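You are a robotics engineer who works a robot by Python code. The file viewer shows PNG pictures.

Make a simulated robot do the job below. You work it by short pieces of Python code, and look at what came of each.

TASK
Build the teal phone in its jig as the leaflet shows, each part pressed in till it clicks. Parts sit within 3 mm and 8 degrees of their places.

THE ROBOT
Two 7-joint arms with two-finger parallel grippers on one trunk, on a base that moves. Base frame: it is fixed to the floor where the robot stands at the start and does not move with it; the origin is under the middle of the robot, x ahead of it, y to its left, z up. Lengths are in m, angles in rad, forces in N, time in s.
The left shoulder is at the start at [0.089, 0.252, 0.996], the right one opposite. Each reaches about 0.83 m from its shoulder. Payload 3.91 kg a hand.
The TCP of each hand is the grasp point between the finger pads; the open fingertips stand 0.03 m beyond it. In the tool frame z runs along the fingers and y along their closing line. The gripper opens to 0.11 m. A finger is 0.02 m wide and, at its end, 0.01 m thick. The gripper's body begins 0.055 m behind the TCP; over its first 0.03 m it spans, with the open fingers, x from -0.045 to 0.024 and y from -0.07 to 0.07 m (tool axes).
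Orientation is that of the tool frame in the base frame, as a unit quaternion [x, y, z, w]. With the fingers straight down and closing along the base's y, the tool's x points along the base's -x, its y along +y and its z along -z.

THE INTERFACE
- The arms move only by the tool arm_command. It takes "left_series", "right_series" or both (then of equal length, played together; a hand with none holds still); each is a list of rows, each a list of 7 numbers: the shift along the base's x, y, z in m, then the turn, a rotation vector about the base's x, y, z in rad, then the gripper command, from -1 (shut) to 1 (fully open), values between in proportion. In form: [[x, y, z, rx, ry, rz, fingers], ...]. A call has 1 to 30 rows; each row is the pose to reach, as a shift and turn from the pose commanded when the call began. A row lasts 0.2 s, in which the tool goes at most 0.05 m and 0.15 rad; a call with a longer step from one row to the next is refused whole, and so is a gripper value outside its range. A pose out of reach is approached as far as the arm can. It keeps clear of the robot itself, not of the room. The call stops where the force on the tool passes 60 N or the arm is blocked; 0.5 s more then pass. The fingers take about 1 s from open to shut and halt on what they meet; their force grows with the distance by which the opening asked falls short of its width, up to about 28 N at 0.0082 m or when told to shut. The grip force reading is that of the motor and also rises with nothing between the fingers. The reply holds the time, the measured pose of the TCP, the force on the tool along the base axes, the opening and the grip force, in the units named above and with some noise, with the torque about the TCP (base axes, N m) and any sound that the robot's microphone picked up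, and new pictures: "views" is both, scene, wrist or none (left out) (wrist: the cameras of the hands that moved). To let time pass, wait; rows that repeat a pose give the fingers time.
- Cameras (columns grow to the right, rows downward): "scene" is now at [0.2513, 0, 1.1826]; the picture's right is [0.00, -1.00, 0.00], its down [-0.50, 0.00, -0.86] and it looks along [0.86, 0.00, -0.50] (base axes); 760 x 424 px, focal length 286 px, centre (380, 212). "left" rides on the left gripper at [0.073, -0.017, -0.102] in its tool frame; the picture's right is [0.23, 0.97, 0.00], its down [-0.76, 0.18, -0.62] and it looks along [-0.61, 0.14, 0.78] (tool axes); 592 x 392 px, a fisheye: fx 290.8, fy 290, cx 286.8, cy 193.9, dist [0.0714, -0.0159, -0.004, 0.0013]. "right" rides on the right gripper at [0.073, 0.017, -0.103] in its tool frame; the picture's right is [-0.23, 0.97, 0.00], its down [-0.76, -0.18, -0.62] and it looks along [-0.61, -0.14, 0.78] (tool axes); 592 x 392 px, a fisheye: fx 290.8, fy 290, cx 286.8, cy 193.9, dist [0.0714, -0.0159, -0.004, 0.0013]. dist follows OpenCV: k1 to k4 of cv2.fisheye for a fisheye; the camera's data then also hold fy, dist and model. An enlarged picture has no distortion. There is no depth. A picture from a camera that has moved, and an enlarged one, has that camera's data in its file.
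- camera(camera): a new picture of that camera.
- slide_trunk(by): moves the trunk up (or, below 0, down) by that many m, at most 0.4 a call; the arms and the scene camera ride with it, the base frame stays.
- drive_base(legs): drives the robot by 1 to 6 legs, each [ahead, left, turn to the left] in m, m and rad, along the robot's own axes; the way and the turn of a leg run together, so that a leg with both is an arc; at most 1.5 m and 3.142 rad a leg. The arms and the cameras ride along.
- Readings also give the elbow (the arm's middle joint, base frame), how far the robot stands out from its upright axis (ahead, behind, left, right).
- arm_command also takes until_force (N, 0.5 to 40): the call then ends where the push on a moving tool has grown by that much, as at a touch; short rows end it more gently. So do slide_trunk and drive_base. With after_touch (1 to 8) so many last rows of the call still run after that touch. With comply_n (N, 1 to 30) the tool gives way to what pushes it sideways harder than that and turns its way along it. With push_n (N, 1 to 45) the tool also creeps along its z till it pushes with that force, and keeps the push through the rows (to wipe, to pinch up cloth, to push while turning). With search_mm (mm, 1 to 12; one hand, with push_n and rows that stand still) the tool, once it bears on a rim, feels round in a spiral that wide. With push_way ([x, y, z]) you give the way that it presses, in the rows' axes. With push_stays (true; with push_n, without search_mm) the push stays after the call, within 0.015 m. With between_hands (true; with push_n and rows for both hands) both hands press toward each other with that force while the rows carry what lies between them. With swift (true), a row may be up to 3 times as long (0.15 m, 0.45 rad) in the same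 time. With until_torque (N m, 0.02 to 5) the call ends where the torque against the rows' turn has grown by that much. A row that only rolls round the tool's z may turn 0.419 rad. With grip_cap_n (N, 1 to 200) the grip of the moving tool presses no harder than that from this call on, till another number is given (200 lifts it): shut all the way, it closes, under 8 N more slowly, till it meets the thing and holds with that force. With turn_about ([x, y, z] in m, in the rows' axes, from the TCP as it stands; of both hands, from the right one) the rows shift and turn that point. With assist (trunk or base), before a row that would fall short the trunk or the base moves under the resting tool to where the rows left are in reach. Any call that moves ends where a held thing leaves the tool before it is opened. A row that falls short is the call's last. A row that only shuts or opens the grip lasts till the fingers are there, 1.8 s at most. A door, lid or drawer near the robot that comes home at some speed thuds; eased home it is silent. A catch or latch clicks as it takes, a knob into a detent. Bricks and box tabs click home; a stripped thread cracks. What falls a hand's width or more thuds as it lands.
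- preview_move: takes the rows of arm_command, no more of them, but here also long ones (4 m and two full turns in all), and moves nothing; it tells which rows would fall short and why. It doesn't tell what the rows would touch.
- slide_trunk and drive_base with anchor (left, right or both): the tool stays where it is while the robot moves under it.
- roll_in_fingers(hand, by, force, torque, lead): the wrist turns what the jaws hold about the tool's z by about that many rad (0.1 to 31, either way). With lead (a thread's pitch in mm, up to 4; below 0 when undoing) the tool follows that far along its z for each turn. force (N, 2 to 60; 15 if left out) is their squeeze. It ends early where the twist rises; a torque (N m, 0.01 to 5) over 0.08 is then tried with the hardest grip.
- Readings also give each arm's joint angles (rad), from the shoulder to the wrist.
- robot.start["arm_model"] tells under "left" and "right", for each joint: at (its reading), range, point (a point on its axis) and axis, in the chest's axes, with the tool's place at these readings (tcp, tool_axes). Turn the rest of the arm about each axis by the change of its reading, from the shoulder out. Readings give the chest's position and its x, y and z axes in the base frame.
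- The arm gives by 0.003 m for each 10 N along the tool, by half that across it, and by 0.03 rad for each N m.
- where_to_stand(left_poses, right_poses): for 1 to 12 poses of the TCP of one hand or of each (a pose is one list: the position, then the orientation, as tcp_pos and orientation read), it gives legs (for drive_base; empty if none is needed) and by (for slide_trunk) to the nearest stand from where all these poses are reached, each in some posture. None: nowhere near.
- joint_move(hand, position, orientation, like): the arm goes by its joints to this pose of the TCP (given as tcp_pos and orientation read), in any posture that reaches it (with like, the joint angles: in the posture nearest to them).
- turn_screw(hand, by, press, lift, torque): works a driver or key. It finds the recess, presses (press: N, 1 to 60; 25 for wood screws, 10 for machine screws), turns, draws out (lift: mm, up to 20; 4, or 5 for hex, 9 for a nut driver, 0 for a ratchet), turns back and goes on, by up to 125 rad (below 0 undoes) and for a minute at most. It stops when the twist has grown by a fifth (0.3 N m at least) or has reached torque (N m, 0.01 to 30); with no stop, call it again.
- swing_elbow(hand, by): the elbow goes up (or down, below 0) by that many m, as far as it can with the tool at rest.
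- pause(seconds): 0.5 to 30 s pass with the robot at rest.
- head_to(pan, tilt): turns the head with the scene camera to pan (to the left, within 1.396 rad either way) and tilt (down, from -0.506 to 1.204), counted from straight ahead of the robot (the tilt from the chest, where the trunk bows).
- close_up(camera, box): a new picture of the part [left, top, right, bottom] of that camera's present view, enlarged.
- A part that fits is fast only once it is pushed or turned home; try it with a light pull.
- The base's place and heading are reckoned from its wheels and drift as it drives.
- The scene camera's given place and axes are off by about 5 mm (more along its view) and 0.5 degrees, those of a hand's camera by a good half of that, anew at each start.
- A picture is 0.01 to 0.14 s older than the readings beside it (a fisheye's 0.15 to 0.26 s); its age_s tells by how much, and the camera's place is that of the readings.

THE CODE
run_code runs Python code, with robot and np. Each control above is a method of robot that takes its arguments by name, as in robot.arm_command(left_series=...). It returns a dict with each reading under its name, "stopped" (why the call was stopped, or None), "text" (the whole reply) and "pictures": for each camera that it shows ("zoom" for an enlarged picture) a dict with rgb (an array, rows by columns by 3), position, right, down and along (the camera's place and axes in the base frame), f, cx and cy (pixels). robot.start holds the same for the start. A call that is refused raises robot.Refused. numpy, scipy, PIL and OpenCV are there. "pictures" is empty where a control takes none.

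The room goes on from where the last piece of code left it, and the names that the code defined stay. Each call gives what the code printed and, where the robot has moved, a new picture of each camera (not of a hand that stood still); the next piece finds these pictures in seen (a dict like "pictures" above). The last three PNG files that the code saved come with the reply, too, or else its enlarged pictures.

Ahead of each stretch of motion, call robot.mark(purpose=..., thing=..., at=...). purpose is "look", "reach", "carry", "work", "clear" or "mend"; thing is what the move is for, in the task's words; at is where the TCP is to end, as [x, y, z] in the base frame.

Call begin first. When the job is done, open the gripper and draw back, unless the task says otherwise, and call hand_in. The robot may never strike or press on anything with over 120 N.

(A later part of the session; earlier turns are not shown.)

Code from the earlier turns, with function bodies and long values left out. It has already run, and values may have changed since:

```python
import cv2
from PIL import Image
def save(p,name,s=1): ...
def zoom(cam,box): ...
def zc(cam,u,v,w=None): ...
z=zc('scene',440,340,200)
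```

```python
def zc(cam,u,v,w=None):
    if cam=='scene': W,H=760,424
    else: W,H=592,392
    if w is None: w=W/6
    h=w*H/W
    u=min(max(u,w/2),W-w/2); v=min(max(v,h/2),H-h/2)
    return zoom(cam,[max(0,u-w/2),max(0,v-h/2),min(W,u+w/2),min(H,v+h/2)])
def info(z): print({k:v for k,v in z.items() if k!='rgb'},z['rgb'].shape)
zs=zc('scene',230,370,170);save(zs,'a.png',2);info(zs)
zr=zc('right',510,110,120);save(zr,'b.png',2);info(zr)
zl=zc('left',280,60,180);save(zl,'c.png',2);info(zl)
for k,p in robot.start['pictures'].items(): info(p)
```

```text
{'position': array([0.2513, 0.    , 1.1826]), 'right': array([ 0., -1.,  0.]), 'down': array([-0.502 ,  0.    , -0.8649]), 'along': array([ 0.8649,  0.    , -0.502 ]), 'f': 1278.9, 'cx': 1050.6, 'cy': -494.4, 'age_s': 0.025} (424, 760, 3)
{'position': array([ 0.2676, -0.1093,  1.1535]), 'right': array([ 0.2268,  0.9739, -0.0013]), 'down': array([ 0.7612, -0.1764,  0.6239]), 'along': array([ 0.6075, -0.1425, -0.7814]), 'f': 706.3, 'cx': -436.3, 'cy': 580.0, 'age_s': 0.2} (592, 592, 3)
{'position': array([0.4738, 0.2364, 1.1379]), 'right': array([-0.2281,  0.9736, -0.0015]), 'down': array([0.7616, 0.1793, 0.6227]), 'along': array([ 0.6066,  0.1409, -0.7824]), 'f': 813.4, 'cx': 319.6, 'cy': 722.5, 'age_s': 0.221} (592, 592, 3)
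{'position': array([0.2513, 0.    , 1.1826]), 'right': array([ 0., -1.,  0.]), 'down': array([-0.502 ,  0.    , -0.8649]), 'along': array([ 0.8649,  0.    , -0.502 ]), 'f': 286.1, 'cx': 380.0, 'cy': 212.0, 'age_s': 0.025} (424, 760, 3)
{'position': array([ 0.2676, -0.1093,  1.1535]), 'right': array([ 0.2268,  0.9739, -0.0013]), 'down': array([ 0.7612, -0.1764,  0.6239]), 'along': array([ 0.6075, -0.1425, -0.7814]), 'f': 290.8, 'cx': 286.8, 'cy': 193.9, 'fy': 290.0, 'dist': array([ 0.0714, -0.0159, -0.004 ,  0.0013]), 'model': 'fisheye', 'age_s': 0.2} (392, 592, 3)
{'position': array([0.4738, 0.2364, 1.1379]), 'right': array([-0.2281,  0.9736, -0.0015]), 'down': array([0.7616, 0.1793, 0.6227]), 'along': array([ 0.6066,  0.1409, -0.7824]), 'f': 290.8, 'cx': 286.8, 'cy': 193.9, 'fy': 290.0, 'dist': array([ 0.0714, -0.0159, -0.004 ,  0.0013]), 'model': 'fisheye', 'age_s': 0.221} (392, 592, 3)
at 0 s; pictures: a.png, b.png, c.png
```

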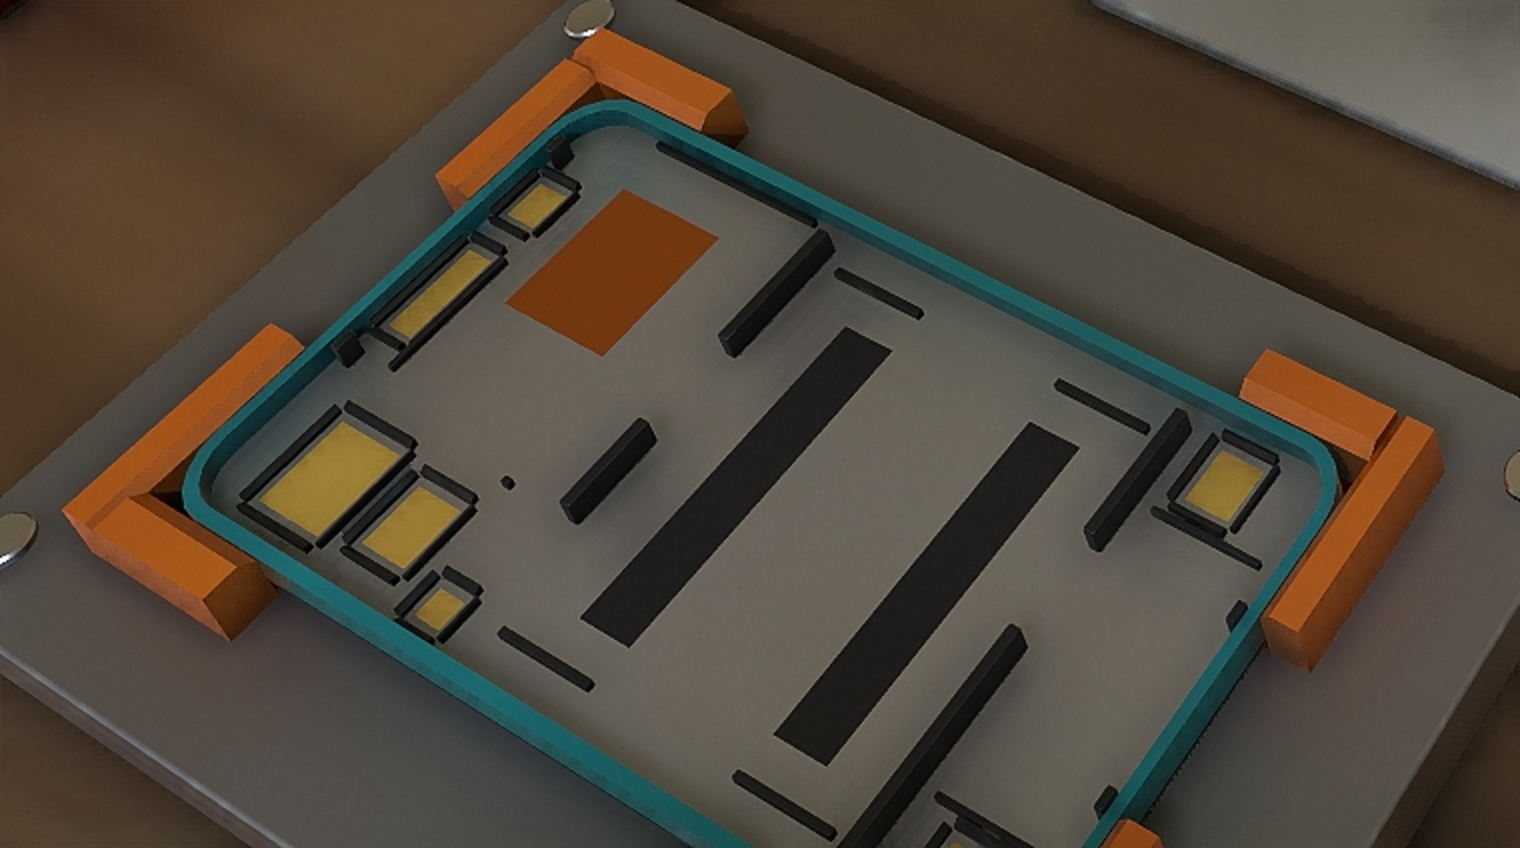

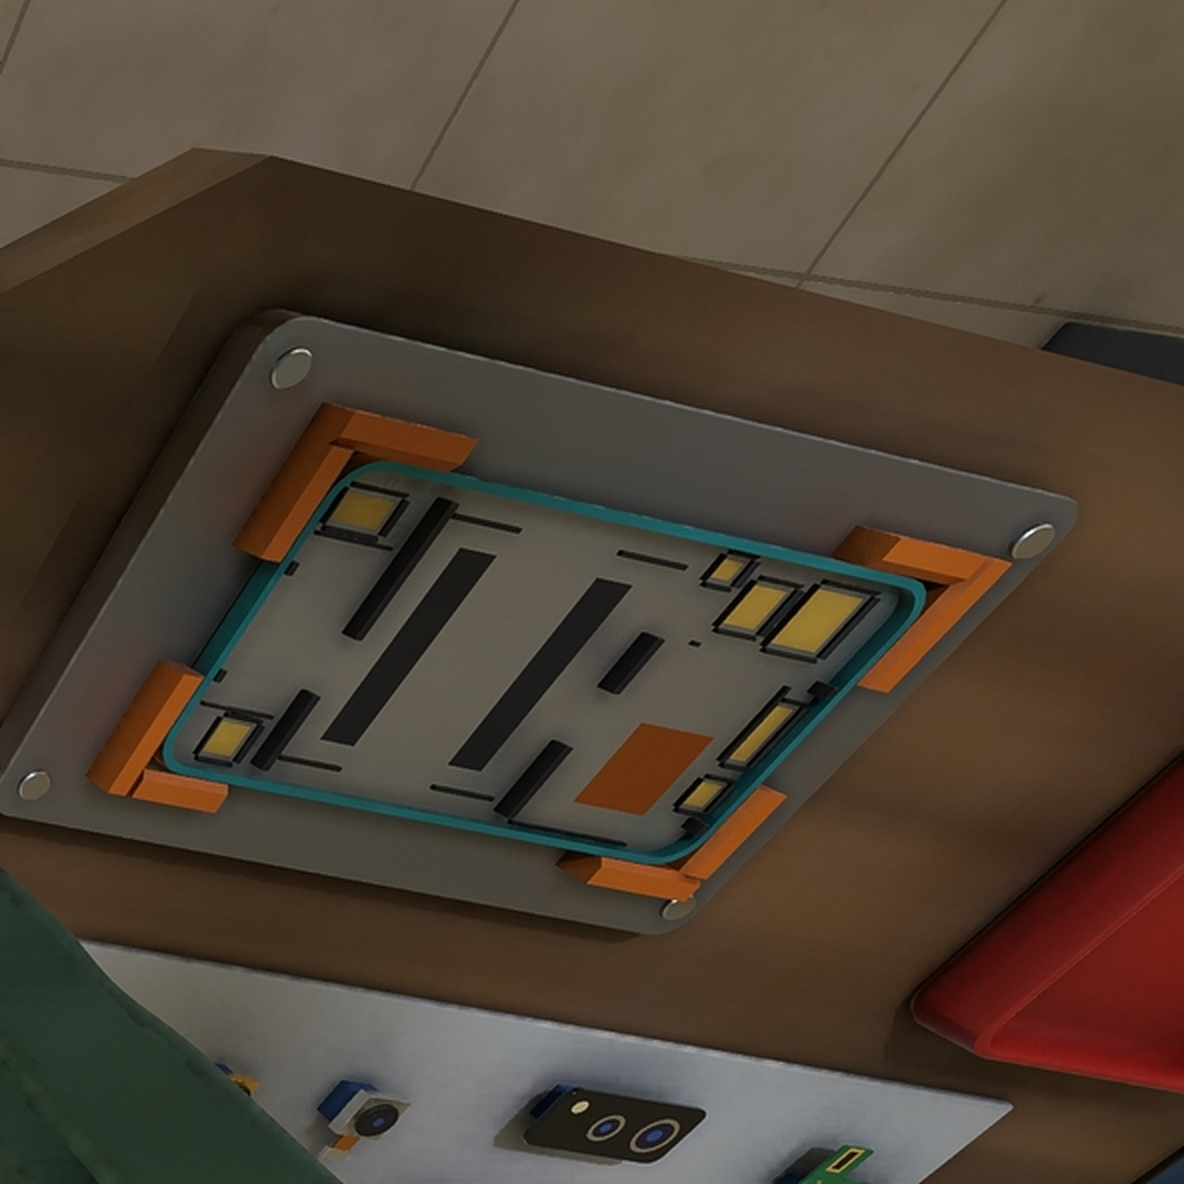

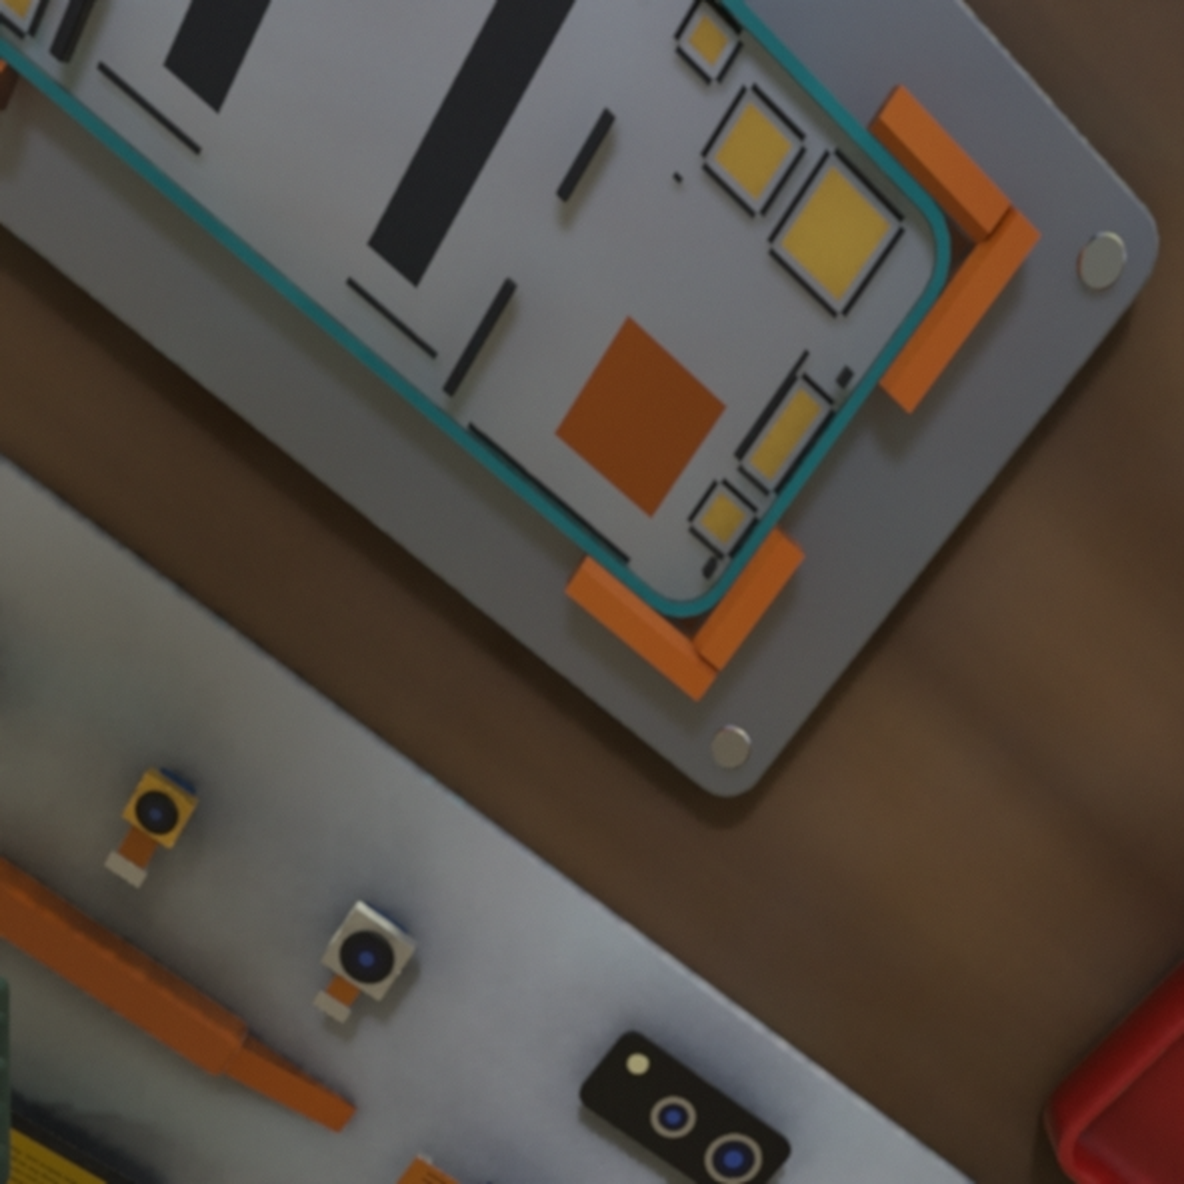

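```python
from scipy.spatial.transform import Rotation as Rot
from scipy.optimize import least_squares
np.set_printoptions(precision=4,suppress=True,linewidth=160)
def camR(p):
    M=np.array([p['right'],p['down'],p['along']]).T
    U,_,Vt=np.linalg.svd(M); return U@Vt
def ray(p,u,v):
    x=(u-p['cx'])/p['f']; y=(v-p['cy'])/p.get('fy',p['f'])
    if p.get('model')=='fisheye':
        q=cv2.fisheye.undistortPoints(np.array([[[x,y]]],float),np.eye(3),np.array(p['dist'],float))[0,0]; x,y=q
    d=camR(p)@np.array([x,y,1.]); return np.array(p['position'],float),d/np.linalg.norm(d)
def proj(p,X):
    X=np.atleast_2d(X); c=(X-np.array(p['position']))@camR(p)
    if p.get('model')=='fisheye':
        r=np.hypot(c[:,0],c[:,1]); th=np.arctan2(r,c[:,2]);k=p['dist']
        td=th*(1+k[0]*th**2+k[1]*th**4+k[2]*th**6+k[3]*th**8)
        x=td*c[:,0]/np.maximum(r,1e-12);y=td*c[:,1]/np.maximum(r,1e-12)
    else: x=c[:,0]/c[:,2];y=c[:,1]/c[:,2]
    return np.stack([p['cx']+p['f']*x,p['cy']+p.get('fy',p['f'])*y],1)
def tri(obs):
    A=np.zeros((3,3));b=np.zeros(3);rs=[ray(*o) for o in obs]
    for o,d in rs:
        M=np.eye(3)-np.outer(d,d);A+=M;b+=M@o
    X=np.linalg.solve(A,b)
    return X,np.array([np.linalg.norm(np.cross(X-o,d)) for o,d in rs])
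def onz(p,u,v,z):
    o,d=ray(p,u,v); return o+d*(z-o[2])/d[2]
S=[(506,302),(602,356),(718,238),(624,190)];L=[(726,406),(629,316),(555,433),(651,517)];R_=[(714,737),(641,724),(574,801),(643,815)]
for s,l,r_ in zip(S,L,R_):
    print(tri([(zs,s[0]/2,s[1]/2),(zl,l[0]/2,l[1]/2),(zr,r_[0]/2,r_[1]/2)]), tri([(zl,l[0]/2,l[1]/2),(zr,r_[0]/2,r_[1]/2)]))
r=robot.camera(camera='right');print(r.keys(),r['text']);info(r['pictures']['right'])
r=robot.camera(camera='right');info(r['pictures']['right'])
print(robot.preview_move(right_series=[[0,0,0,0,0,0,1]]))
```

```text
(array([0.5037, 0.2594, 0.7952]), array([0.0017, 0.0015, 0.0028])) (array([0.5033, 0.2601, 0.7959]), array([0.002, 0.002]))
(array([0.4949, 0.2395, 0.795 ]), array([0.0018, 0.0013, 0.0024])) (array([0.4947, 0.2402, 0.796 ]), array([0.0017, 0.0017]))
(array([0.5147, 0.2304, 0.7956]), array([0.0019, 0.0014, 0.0026])) (array([0.5144, 0.2312, 0.7965]), array([0.0018, 0.0018]))
(array([0.5237, 0.2503, 0.7955]), array([0.0018, 0.0014, 0.0027])) (array([0.5233, 0.251 , 0.7963]), array([0.0019, 0.0019]))
dict_keys(['stopped', 'text', 'taken', 'pictures']) taken
{'position': array([ 0.2676, -0.1093,  1.1535]), 'right': array([ 0.2268,  0.9739, -0.0013]), 'down': array([ 0.7612, -0.1764,  0.6239]), 'along': array([ 0.6075, -0.1425, -0.7814]), 'f': 290.8, 'cx': 286.8, 'cy': 193.9, 'fy': 290.0, 'dist': array([ 0.0714, -0.0159, -0.004 ,  0.0013]), 'model': 'fisheye', 'age_s': 0.2} (392, 592, 3)
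{'position': array([ 0.2676, -0.1093,  1.1535]), 'right': array([ 0.2268,  0.9739, -0.0013]), 'down': array([ 0.7612, -0.1764,  0.6239]), 'along': array([ 0.6075, -0.1425, -0.7814]), 'f': 290.8, 'cx': 286.8, 'cy': 193.9, 'fy': 290.0, 'dist': array([ 0.0714, -0.0159, -0.004 ,  0.0013]), 'model': 'fisheye', 'age_s': 0.2} (392, 592, 3)
{'stopped': None, 'text': 'every row is in reach', 'every row is in reach': '', 'pictures': {}}
at 0 s; pictures: scene
```

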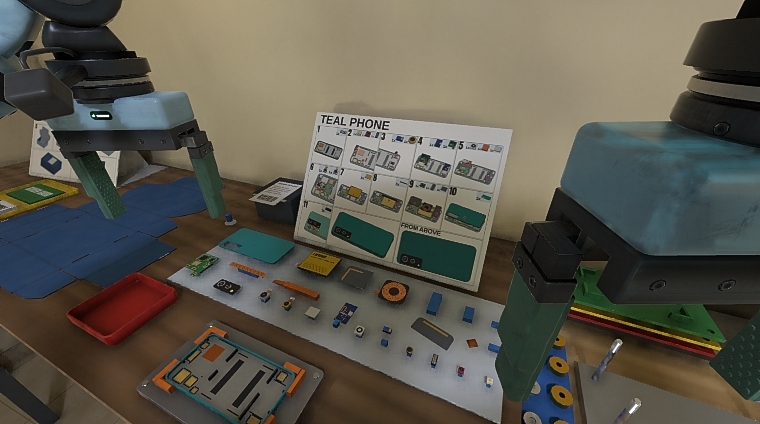

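```python
from PIL import ImageDraw
def rz(a): return np.array([[np.cos(a),-np.sin(a),0],[np.sin(a),np.cos(a),0],[0,0,1]])
def ortho(ps,c,z,size,res=0.0002,yaw=np.radians(-24),grid=None,ret=False):
    # image right = table right, image up = table ahead
    if isinstance(ps,dict): ps=[ps]
    W=int(size[0]/res);H=int(size[1]/res)
    ex=rz(yaw)@np.array([0,-1,0.]);ey=rz(yaw)@np.array([1,0,0.])
    uu,vv=np.meshgrid((np.arange(W)-W/2+.5)*res,-(np.arange(H)-H/2+.5)*res)
    X=np.array([c[0],c[1],z])+uu.reshape(-1,1)*ex+vv.reshape(-1,1)*ey
    out=np.zeros((H,W,3));wt=np.zeros((H,W))
    for p in ps:
        q=(proj(p,X)-0.5).reshape(H,W,2).astype('float32')
        h,w=p['rgb'].shape[:2]
        m=np.clip(np.minimum(np.minimum(q[...,0],w-1-q[...,0]),np.minimum(q[...,1],h-1-q[...,1])),0,None)
        im=cv2.remap(np.ascontiguousarray(p['rgb']).astype('float32'),q[...,0],q[...,1],cv2.INTER_CUBIC)
        out+=im*m[...,None];wt+=m
    out=out/np.maximum(wt,1e-6)[...,None]
    return np.clip(out,0,255).astype('uint8')
tiles0=[zc('scene',u,v,130) for u in range(190,520,105) for v in range(245,430,55)]
c0=np.array([0.60,0.10])
o=ortho(tiles0,c0,0.795,(0.8,0.5),0.0005)
save(np.clip(o*1.5,0,255),'a.png')
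z1=zc('right',350,175,190);save(z1,'b.png',2)
```

```text
at 0 s; pictures: a.png, b.png
```

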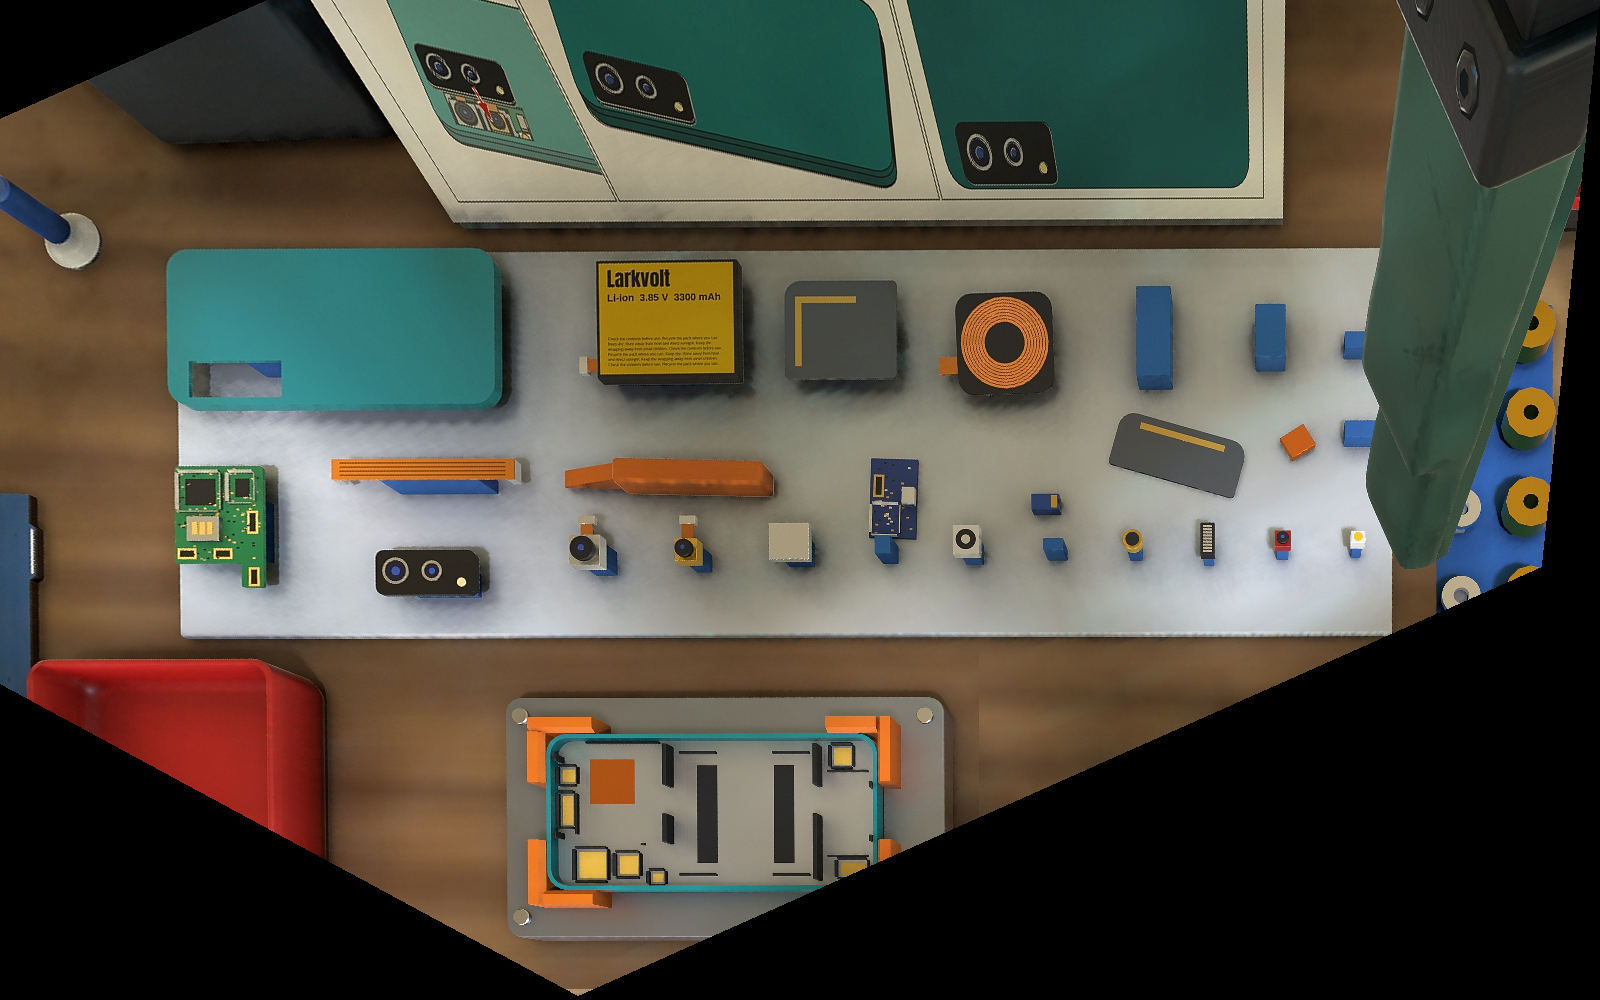

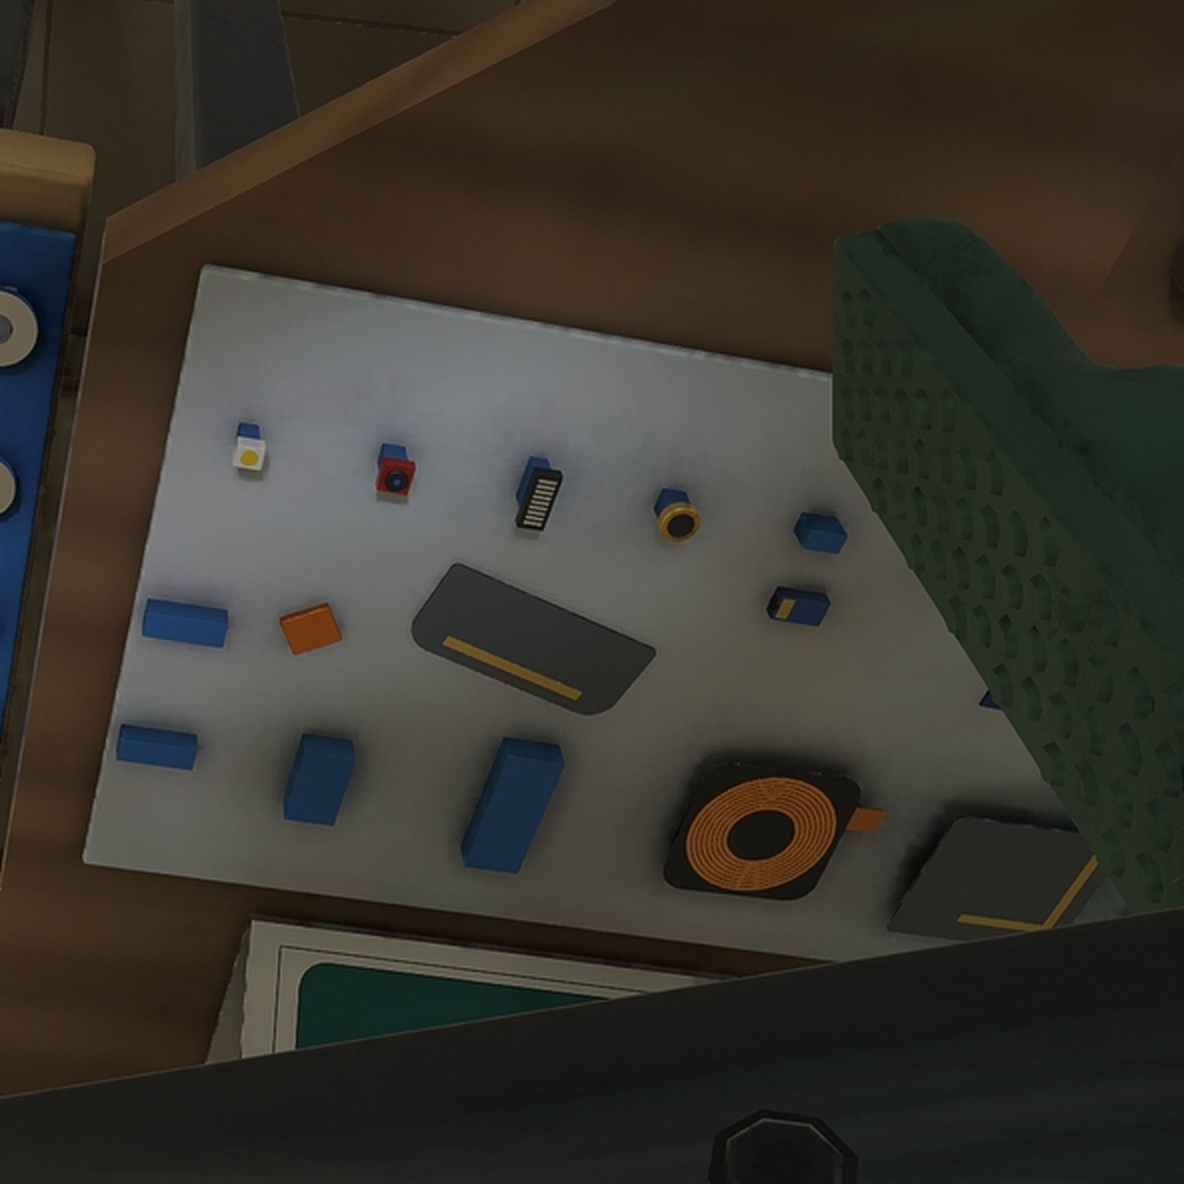

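```python
za=zc('scene',160,190,190);save(np.clip(za['rgb']*1.5,0,255),'a.png',2)
zb=zc('scene',530,340,260);save(np.clip(zb['rgb']*1.8,0,255),'b.png',1.5)
zd=zc('right',410,140,100);ze=zc('right',175,185,100)
save(np.clip(np.hstack([ze['rgb'],zd['rgb']])*2.0,0,255),'c.png',1.3)
```

```text
at 0 s; pictures: a.png, b.png, c.png
```

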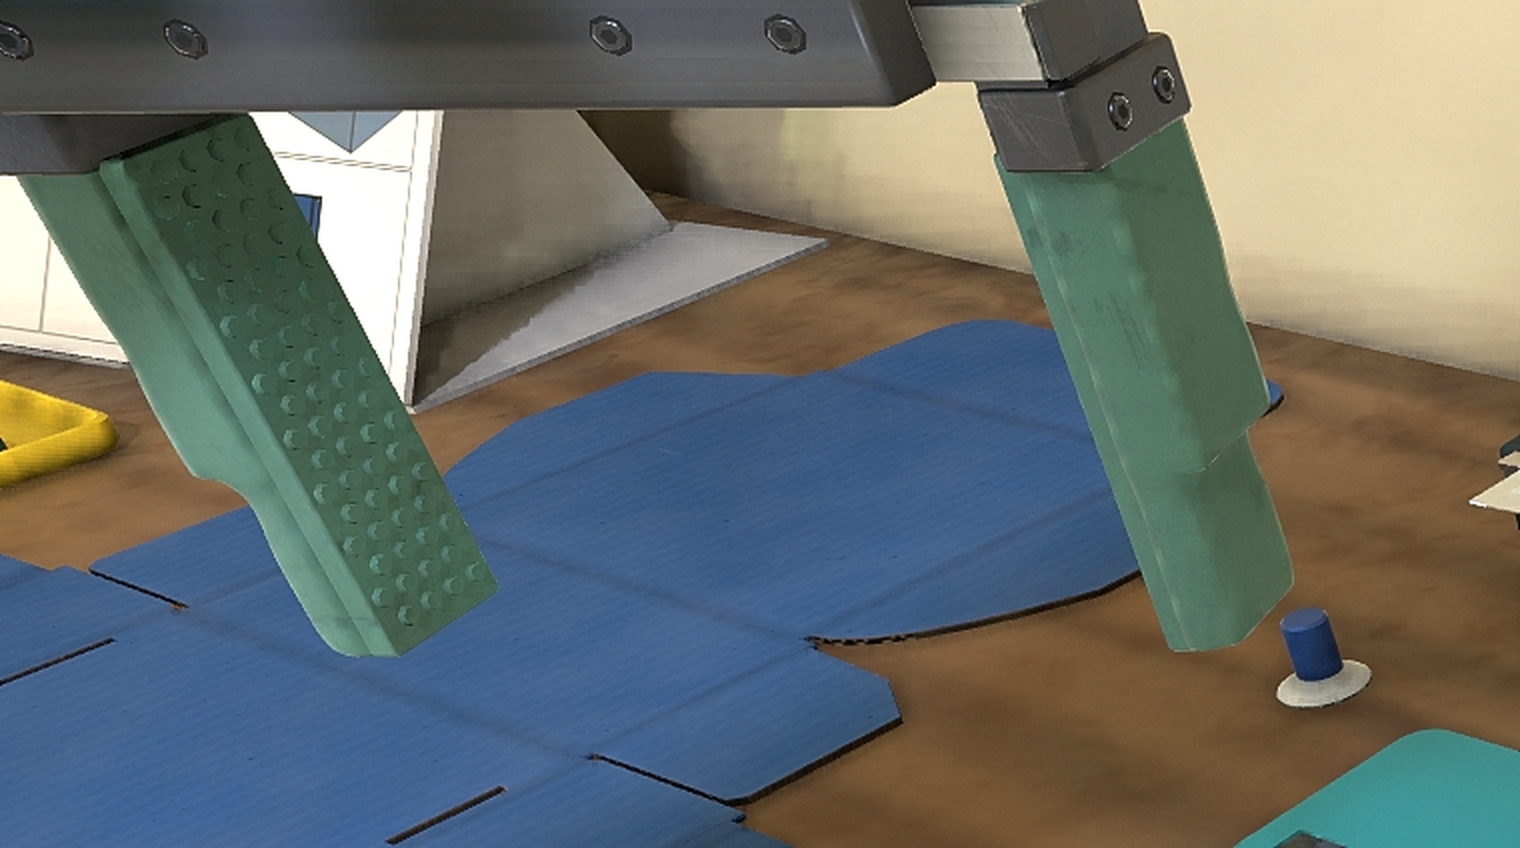

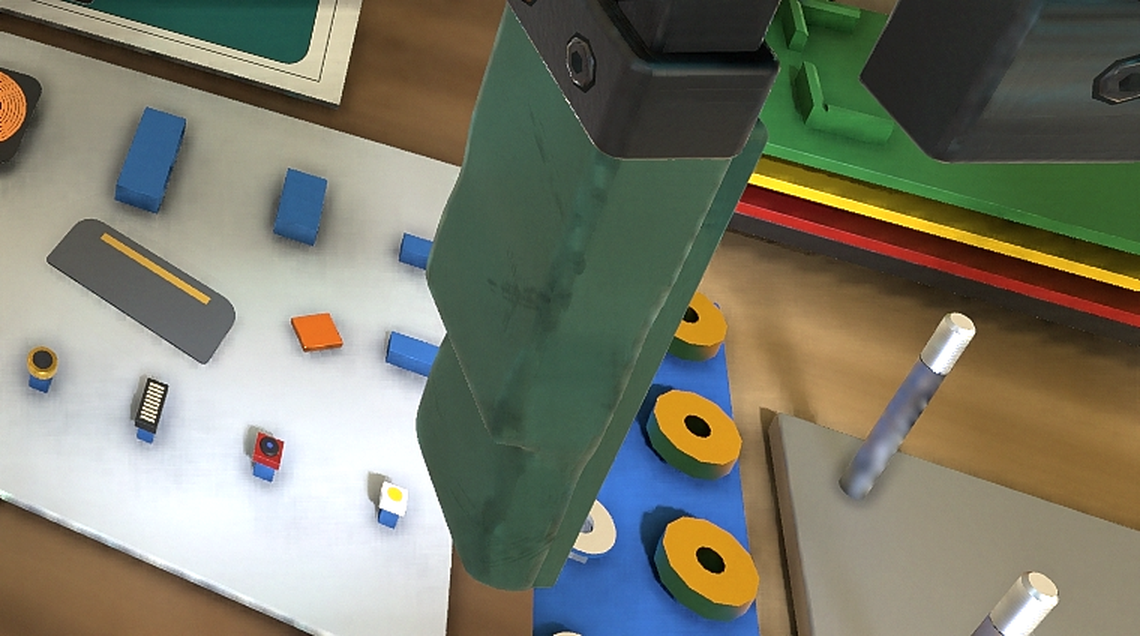

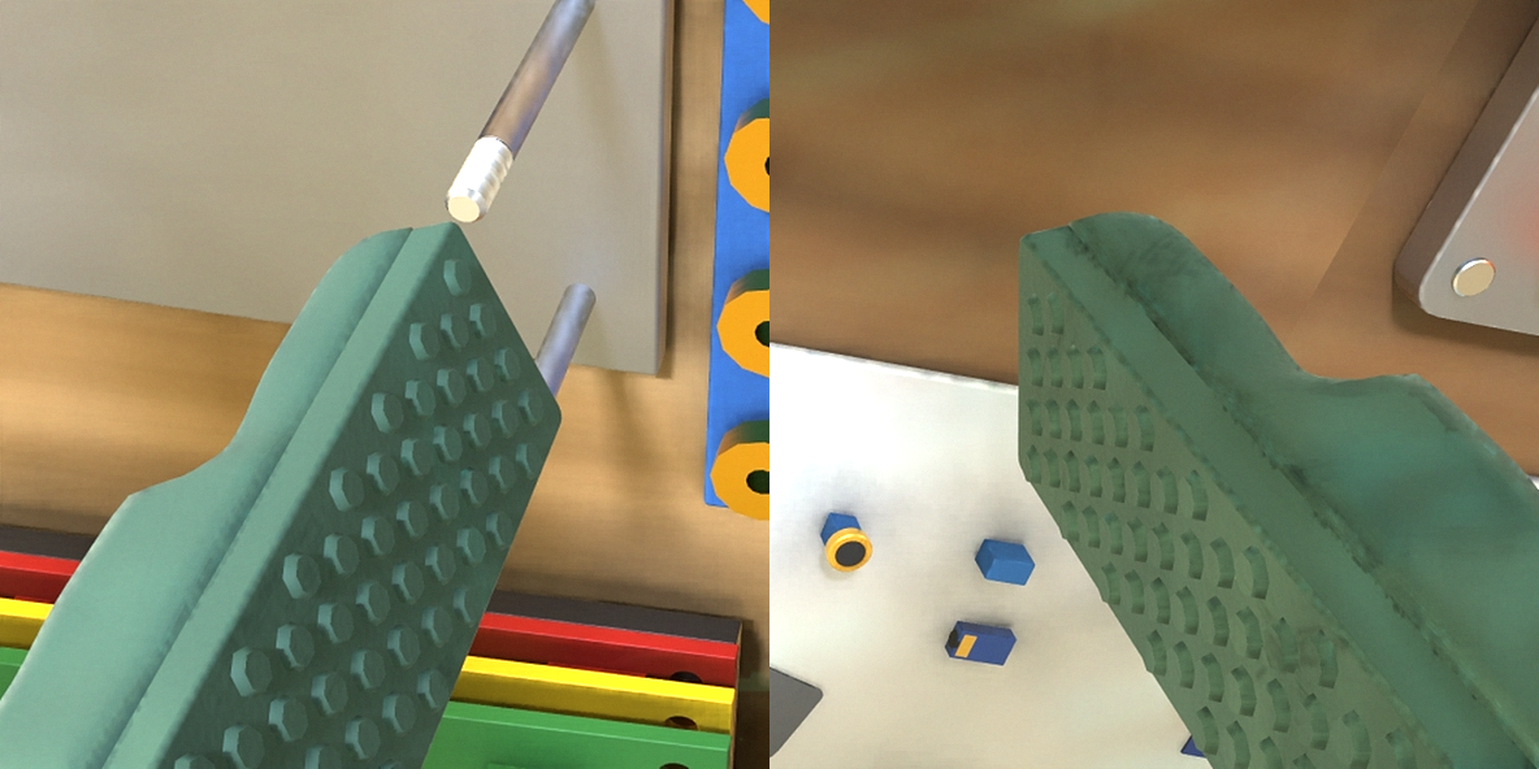

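```python
P0=robot.start['pictures']
def gridim(o,c,res,yaw,step=0.1,lab=True):
    im=Image.fromarray(o);d=ImageDraw.Draw(im);H,W=o.shape[:2]
    ct=rz(-yaw)[:2,:2]@np.array(c[:2])
    for a in np.arange(np.ceil((ct[0]-H/2*res)/step),np.floor((ct[0]+H/2*res)/step)+1)*step:
        v=H/2-(a-ct[0])/res; d.line([(0,v),(W,v)],fill=(255,255,0),width=1); d.text((2,v+1),'%.3f'%a,fill=(255,0,0))
    for b in np.arange(np.ceil((ct[1]-W/2*res)/step),np.floor((ct[1]+W/2*res)/step)+1)*step:
        u=W/2-(b-ct[1])/res; d.line([(u,0),(u,H)],fill=(255,255,0),width=1); d.text((u+2,2),'%.3f'%b,fill=(255,0,0))
    return np.array(im)
ims=[]
for zz in (0.78,0.03):
    row=[]
    for k in ('left','right'):
        row.append(gridim(ortho(P0[k],(0.4,0.15),zz,(1.5,1.2),0.002,yaw=0),(0.4,0.15),0.002,0))
    ims.append(np.hstack(row))
save(np.vstack(ims),'a.png')
YT=np.radians(-24)
def Rdown(yaw): return Rot.from_euler('z',yaw)*Rot.from_quat([0,1,0,0])
def mos(u,v):
    return c0+rz(YT)[:2,:2]@np.array([-(v-500)*0.0005,-(u-800)*0.0005])
rough={k:mos(*uv) for k,uv in dict(flash=(1357,552),fcam=(1283,552),ear=(1208,552),motor=(1135,552),jack=(1047,504),spk=(972,552),sub=(895,500),shield=(798,552),cam2=(695,555),cam1=(597,555),glass=(440,580),main=(235,530),flex=(440,482),back=(350,340),batt=(678,332),top=(850,340),coil=(1008,352),bot=(1177,455),cu=(1297,441),jigL=(568,775),jigR=(850,868),jigC=(713,812)).items()}
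for k,v in rough.items(): print(k,v, rz(-YT)[:2,:2]@v)
def pose(k,y=0,z=0.83): return list(rough[k])+[z]+list(Rdown(YT+np.radians(y)).as_quat())
print(robot.where_to_stand(right_poses=[pose('flash'),pose('cu'),pose('coil'),pose('jigL'),pose('jigL',90),pose('jigR'),pose('jigR',90),pose('shield')])['text'])
print(robot.where_to_stand(right_poses=[pose('flash'),pose('cu'),pose('coil'),pose('jigL'),pose('jigL',90),pose('jigR'),pose('jigR',90),pose('back',90),pose('main')])['text'])
print(robot.where_to_stand(left_poses=[pose('flash'),pose('cu'),pose('coil'),pose('jigL'),pose('jigL',-90),pose('jigR'),pose('jigR',-90),pose('back',-90),pose('main')])['text'])
```

```text
flash [ 0.463  -0.1438] [0.4815 0.0569]
fcam [ 0.478 -0.11 ] [0.4815 0.0939]
ear [ 0.4933 -0.0758] [0.4815 0.1314]
motor [ 0.5081 -0.0424] [0.4815 0.1679]
jack [ 0.5479 -0.012 ] [0.5055 0.2119]
spk [0.5413 0.032 ] [0.4815 0.2494]
sub [0.5807 0.0566] [0.5075 0.2879]
shield [0.5767 0.1115] [0.4815 0.3364]
cam2 [0.5962 0.1591] [0.48   0.3879]
cam1 [0.6162 0.2039] [0.48   0.4369]
glass [0.6367 0.2807] [0.4675 0.5154]
main [0.7012 0.3642] [0.4925 0.6179]
flex [0.6814 0.2608] [0.5165 0.5154]
back [0.7646 0.273 ] [0.5875 0.5604]
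batt [0.7015 0.1216] [0.5915 0.3964]
top [0.6629 0.0446] [0.5875 0.3104]
coil [ 0.6253 -0.0251] [0.5815 0.2314]
bot [ 0.5439 -0.0814] [0.53   0.1469]
cu [ 0.5259 -0.139 ] [0.537  0.0869]
jigL [0.5216 0.2619] [0.37   0.4514]
jigR [0.4217 0.152 ] [0.3235 0.3104]
jigC [0.4752 0.2032] [0.3515 0.3789]
legs: [[0.075, 0.15, 0.0]]
by: 0.0
legs: [[0.225, 0.525, 0.0]]
by: 0.2
legs: [[0.075, 0.0, 0.0], [0.0, 0.0, -0.524]]
by: 0.2
at 0 s; pictures: scene, a.png
```

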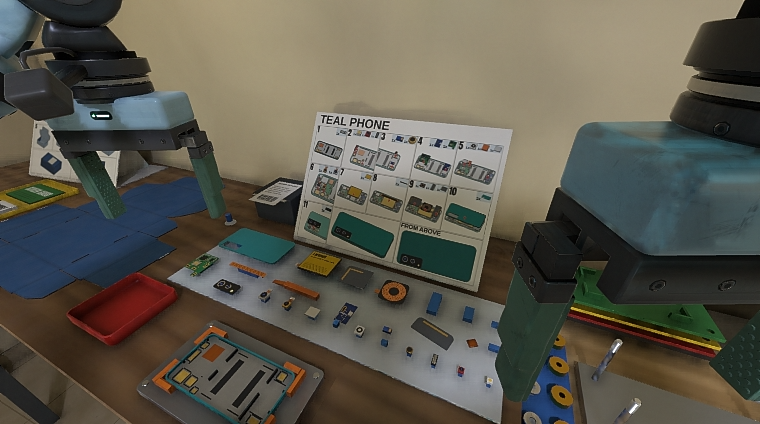

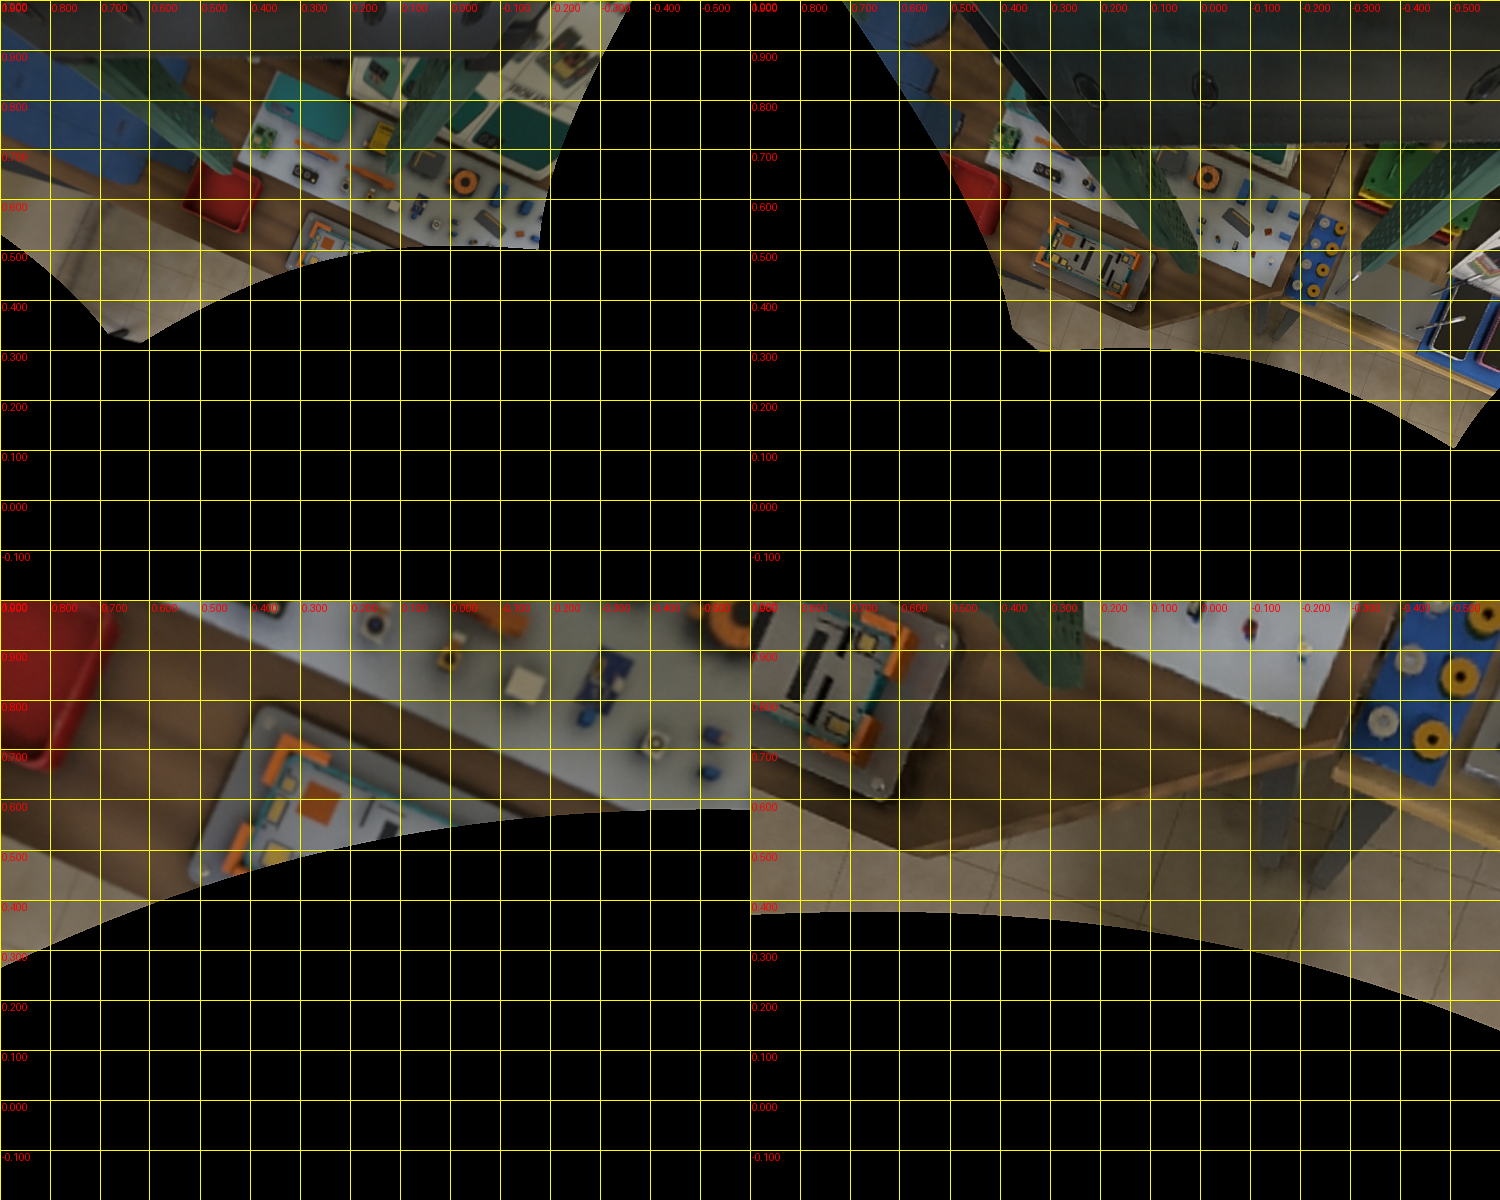

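```python
AM=robot.start['arm_model']
def fk(hand,q):
    m=AM[hand];R=np.eye(3);t=np.zeros(3);pts=[]
    for i in range(7):
        ax=np.array(m['axis'][i]);ax=ax/np.linalg.norm(ax);p=np.array(m['point'][i])
        pts.append(R@p+t)
        Ri=Rot.from_rotvec(ax*(q[i]-m['at'][i])).as_matrix()
        t=R@(p-Ri@p)+t;R=R@Ri
    return R@np.array(m['tcp'])+t,R@np.array(m['tool_axes']).T,np.array(pts)
CP=np.array(robot.start['chest position']);CA=np.array(robot.start['chest axes']).T
p,R,pts=fk('right',AM['right']['at']);print(CP+CA@p,CA@R,CP+pts@CA.T)
def ik(hand,base,pos,Rt,q0=None):
    m=AM[hand];lo,hi=np.array(m['range']).T
    Rb=rz(base[2]);cp=Rb@CP+np.array([base[0],base[1],0]);ca=Rb@CA
    pc=ca.T@(np.array(pos)-cp);Rc=ca.T@Rt
    q0=np.clip(np.array(m['at'] if q0 is None else q0),lo+.01,hi-.01)
    def f(q):
        p,R,_=fk(hand,q);return np.r_[(p-pc)*100,Rot.from_matrix(R@Rc.T).as_rotvec()*20,0.05*(q-q0)[:6]]
    s=least_squares(f,q0,bounds=(lo,hi));p,R,pts=fk(hand,s.x)
    return s.x,np.linalg.norm(p-pc),cp+ca@pts[3]
for ab,hd in (((0.0,0.50),-24),((-0.06,0.5),0)):
    b=np.r_[rz(YT)[:2,:2]@np.array(ab),np.radians(hd)];print('base',b)
    for k,y in [('flash',0),('flash',90),('cu',30),('main',0),('back',90),('back',-90),('batt',90),('jigL',0),('jigL',90),('jigL',-90),('jigR',0),('jigR',90),('jigR',-90)]:
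        q,e,el=ik('right',b,list(rough[k])+[0.83],Rdown(YT+np.radians(y)).as_matrix())
        print(k,y,q.round(2),round(e,4),(rz(-YT)@el).round(2))
```

```text
[ 0.3422 -0.1273  1.0524] [[-1.     -0.0003  0.0011]
 [-0.0003  1.     -0.0001]
 [-0.0011 -0.0001 -1.    ]] [[ 0.0882 -0.1827  0.9961]
 [ 0.0882 -0.2527  0.9961]
 [ 0.171  -0.3027  1.0205]
 [ 0.3723 -0.3974  1.0962]
 [ 0.3799 -0.3125  1.1536]
 [ 0.3419 -0.1273  1.2423]
 [ 0.3419 -0.1273  1.1873]]
base [ 0.2034  0.4568 -0.4189]
flash 0 [ 2.07  1.32 -1.35  1.83 -1.58  1.67 -2.63] 0.0 [ 0.2  -0.07  0.99]
flash 90 [ 2.94  1.02 -2.57  2.28 -1.97  1.28 -3.  ] 0.083 [ 0.24 -0.03  1.1 ]
cu 30 [ 2.3   1.14 -1.63  1.72 -1.57  1.59 -3.  ] 0.0101 [ 0.25 -0.04  1.01]
main 0 [ 2.23 -0.13 -1.53  1.28 -1.55  1.61 -1.73] 0.0 [0.41 0.32 1.01]
back 90 [ 2.43  0.04 -1.83  1.47 -1.57  1.28 -3.  ] 0.038 [0.42 0.26 1.06]
back -90 [ 2.23 -0.08 -1.54  1.01 -1.56  1.61 -0.49] 0.0 [0.42 0.3  1.01]
batt 90 [ 2.71  0.32 -2.22  1.84 -1.57  0.98 -3.  ] 0.0389 [0.38 0.16 1.14]
jigL 0 [ 2.12  0.39 -1.41  2.18 -1.56  1.72 -1.35] 0.0 [0.41 0.15 0.97]
jigL 90 [ 2.12  0.39 -1.41  2.18 -1.56  1.72 -2.92] 0.0 [0.41 0.15 0.97]
jigL -90 [ 2.12  0.39 -1.41  2.18 -1.56  1.72  0.22] 0.0 [0.41 0.15 0.97]
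jigR 0 [ 2.03  0.88 -1.28  2.51 -1.48  1.76 -1.51] 0.006 [0.32 0.01 0.96]
jigR 90 [ 1.75  0.75 -0.99  2.51 -1.52  2.01 -3.  ] 0.0068 [0.33 0.04 0.9 ]
jigR -90 [ 2.03  0.88 -1.28  2.51 -1.48  1.76  0.06] 0.0059 [0.32 0.01 0.96]
base [0.1486 0.4812 0.    ]
flash 0 [ 2.18  1.9  -1.49  1.84 -1.55  1.63 -2.78] 0.0 [ 0.18 -0.02  1.  ]
flash 90 [ 0.19  2.57 -0.98  1.77 -2.86 -0.72 -2.45] 0.0171 [0.32 0.17 1.23]
cu 30 [ 1.59  1.75 -0.99  1.82 -1.57  1.53 -3.  ] 0.0184 [ 0.24 -0.01  1.03]
main 0 [ 2.15  0.48 -1.44  1.62 -1.61  1.68 -1.59] 0.0 [0.46 0.31 0.99]
back 90 [ 2.47  0.61 -1.9   1.68 -1.57  1.35 -3.  ] 0.0313 [0.45 0.27 1.06]
back -90 [ 2.17  0.58 -1.44  1.39 -1.62  1.67 -0.34] 0.0 [0.46 0.28 0.99]
batt 90 [ 2.95  0.81 -2.57  2.   -1.62  1.02 -3.  ] 0.0384 [0.39 0.17 1.14]
jigL 0 [ 2.04  0.98 -1.3   2.4  -1.53  1.73 -1.31] 0.0 [0.42 0.15 0.97]
jigL 90 [ 2.04  0.98 -1.3   2.4  -1.53  1.73 -2.88] 0.0 [0.42 0.15 0.97]
jigL -90 [ 2.04  0.98 -1.3   2.4  -1.53  1.73  0.26] 0.0 [0.42 0.15 0.97]
jigR 0 [ 2.86  1.55 -2.13  2.51 -1.35  1.65 -1.75] 0.0292 [0.29 0.02 1.  ]
jigR 90 [ 1.29  1.24 -0.44  2.51 -1.37  2.01 -3.  ] 0.0326 [0.34 0.06 0.92]
jigR -90 [ 2.86  1.55 -2.13  2.51 -1.35  1.65 -0.18] 0.0292 [0.29 0.02 1.  ]
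at 0 s; pictures: none, as the robot has not moved
```

```python
tilesR0=[zc('right',u,v,100) for u,v in [(300,160),(360,175),(385,210),(490,105),(535,120),(520,190)]]
tilesL0=[zc('left',u,v,100) for u,v in [(290,35),(230,35),(215,110),(290,150),(335,185),(265,205),(130,75),(100,110),(60,40)]]
z=zc('left',540,60,150);save(z,'a.png')
print(onz(P0['left'],583,25,0.03),onz(P0['left'],560,225,0.03),onz(P0['scene'],30,400,0.03))
```

```text
[0.0421 1.5426 0.03  ] [1.1572 2.4624 0.03  ] [0.8275 1.3174 0.03  ]
at 0 s; pictures: a.png
```

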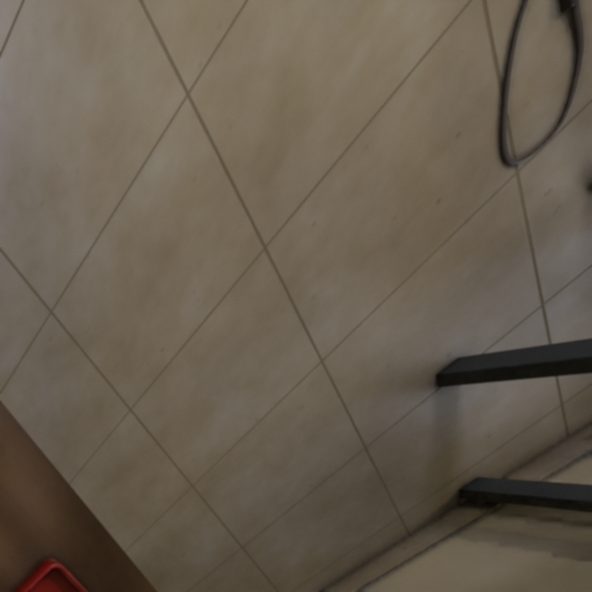

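```python
tgt=rz(YT)[:2,:2]@np.array([-0.025,0.50]);th=YT
V=np.array([[np.sin(th),-(1-np.cos(th))],[1-np.cos(th),np.sin(th)]])/th
leg=np.linalg.solve(V,tgt);print(tgt,leg)
endtcp=rz(YT)@np.array(robot.start['right_tcp_pos'])+np.r_[tgt,0]
robot.mark(purpose='reach',thing='phone parts and jig',at=[float(x) for x in endtcp])
r=robot.drive_base(legs=[[float(leg[0]),float(leg[1]),float(th)]]);print(r['text']);last=r
```

```text
[0.1805 0.4669] [0.0801 0.4979]
clock: 5.1
left_tcp_pos: [0.7798, 0.4745, 1.0374]
left_orientation: [0.212, 0.977, -0.001, 0.0]
left_contact_force: [-0.4, -0.7, -0.1]
left_torque: [-0.05, -0.04, 0.01]
left_grip_width: 0.1099
left_grasp_force: 0.0
left_joint angles: [2.527, 0.698, -1.356, 1.48, 1.805, -2.011, 0.862]
left_elbow: [0.6744, 0.7279, 1.0884]
right_tcp_pos: [0.4358, 0.2133, 1.0517]
right_orientation: [0.213, 0.977, -0.001, 0.001]
right_contact_force: [-0.4, -0.4, -0.3]
right_torque: [0.03, -0.03, 0.03]
right_grip_width: 0.1101
right_grasp_force: 0.0
right_joint angles: [2.485, 0.525, -1.016, 2.084, -0.96, 2.011, -1.37]
right_elbow: [0.3525, -0.0445, 1.0944]
trunk travel left (down, up): [-0.254, 0.26]
robot x, y, heading: [0.1779, 0.4671, -0.434]
stands out: [0.599, 0.321, 0.518, 0.471]
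chest position: [0.2433, 0.4402, 1.0062]
chest axes: [[0.7359, -0.3369, -0.5874], [0.4163, 0.9092, 0.0001], [0.534, -0.2446, 0.8093]]
head pan, tilt: [0.0, 0.525]
at 5 s; pictures: scene, right, left
```

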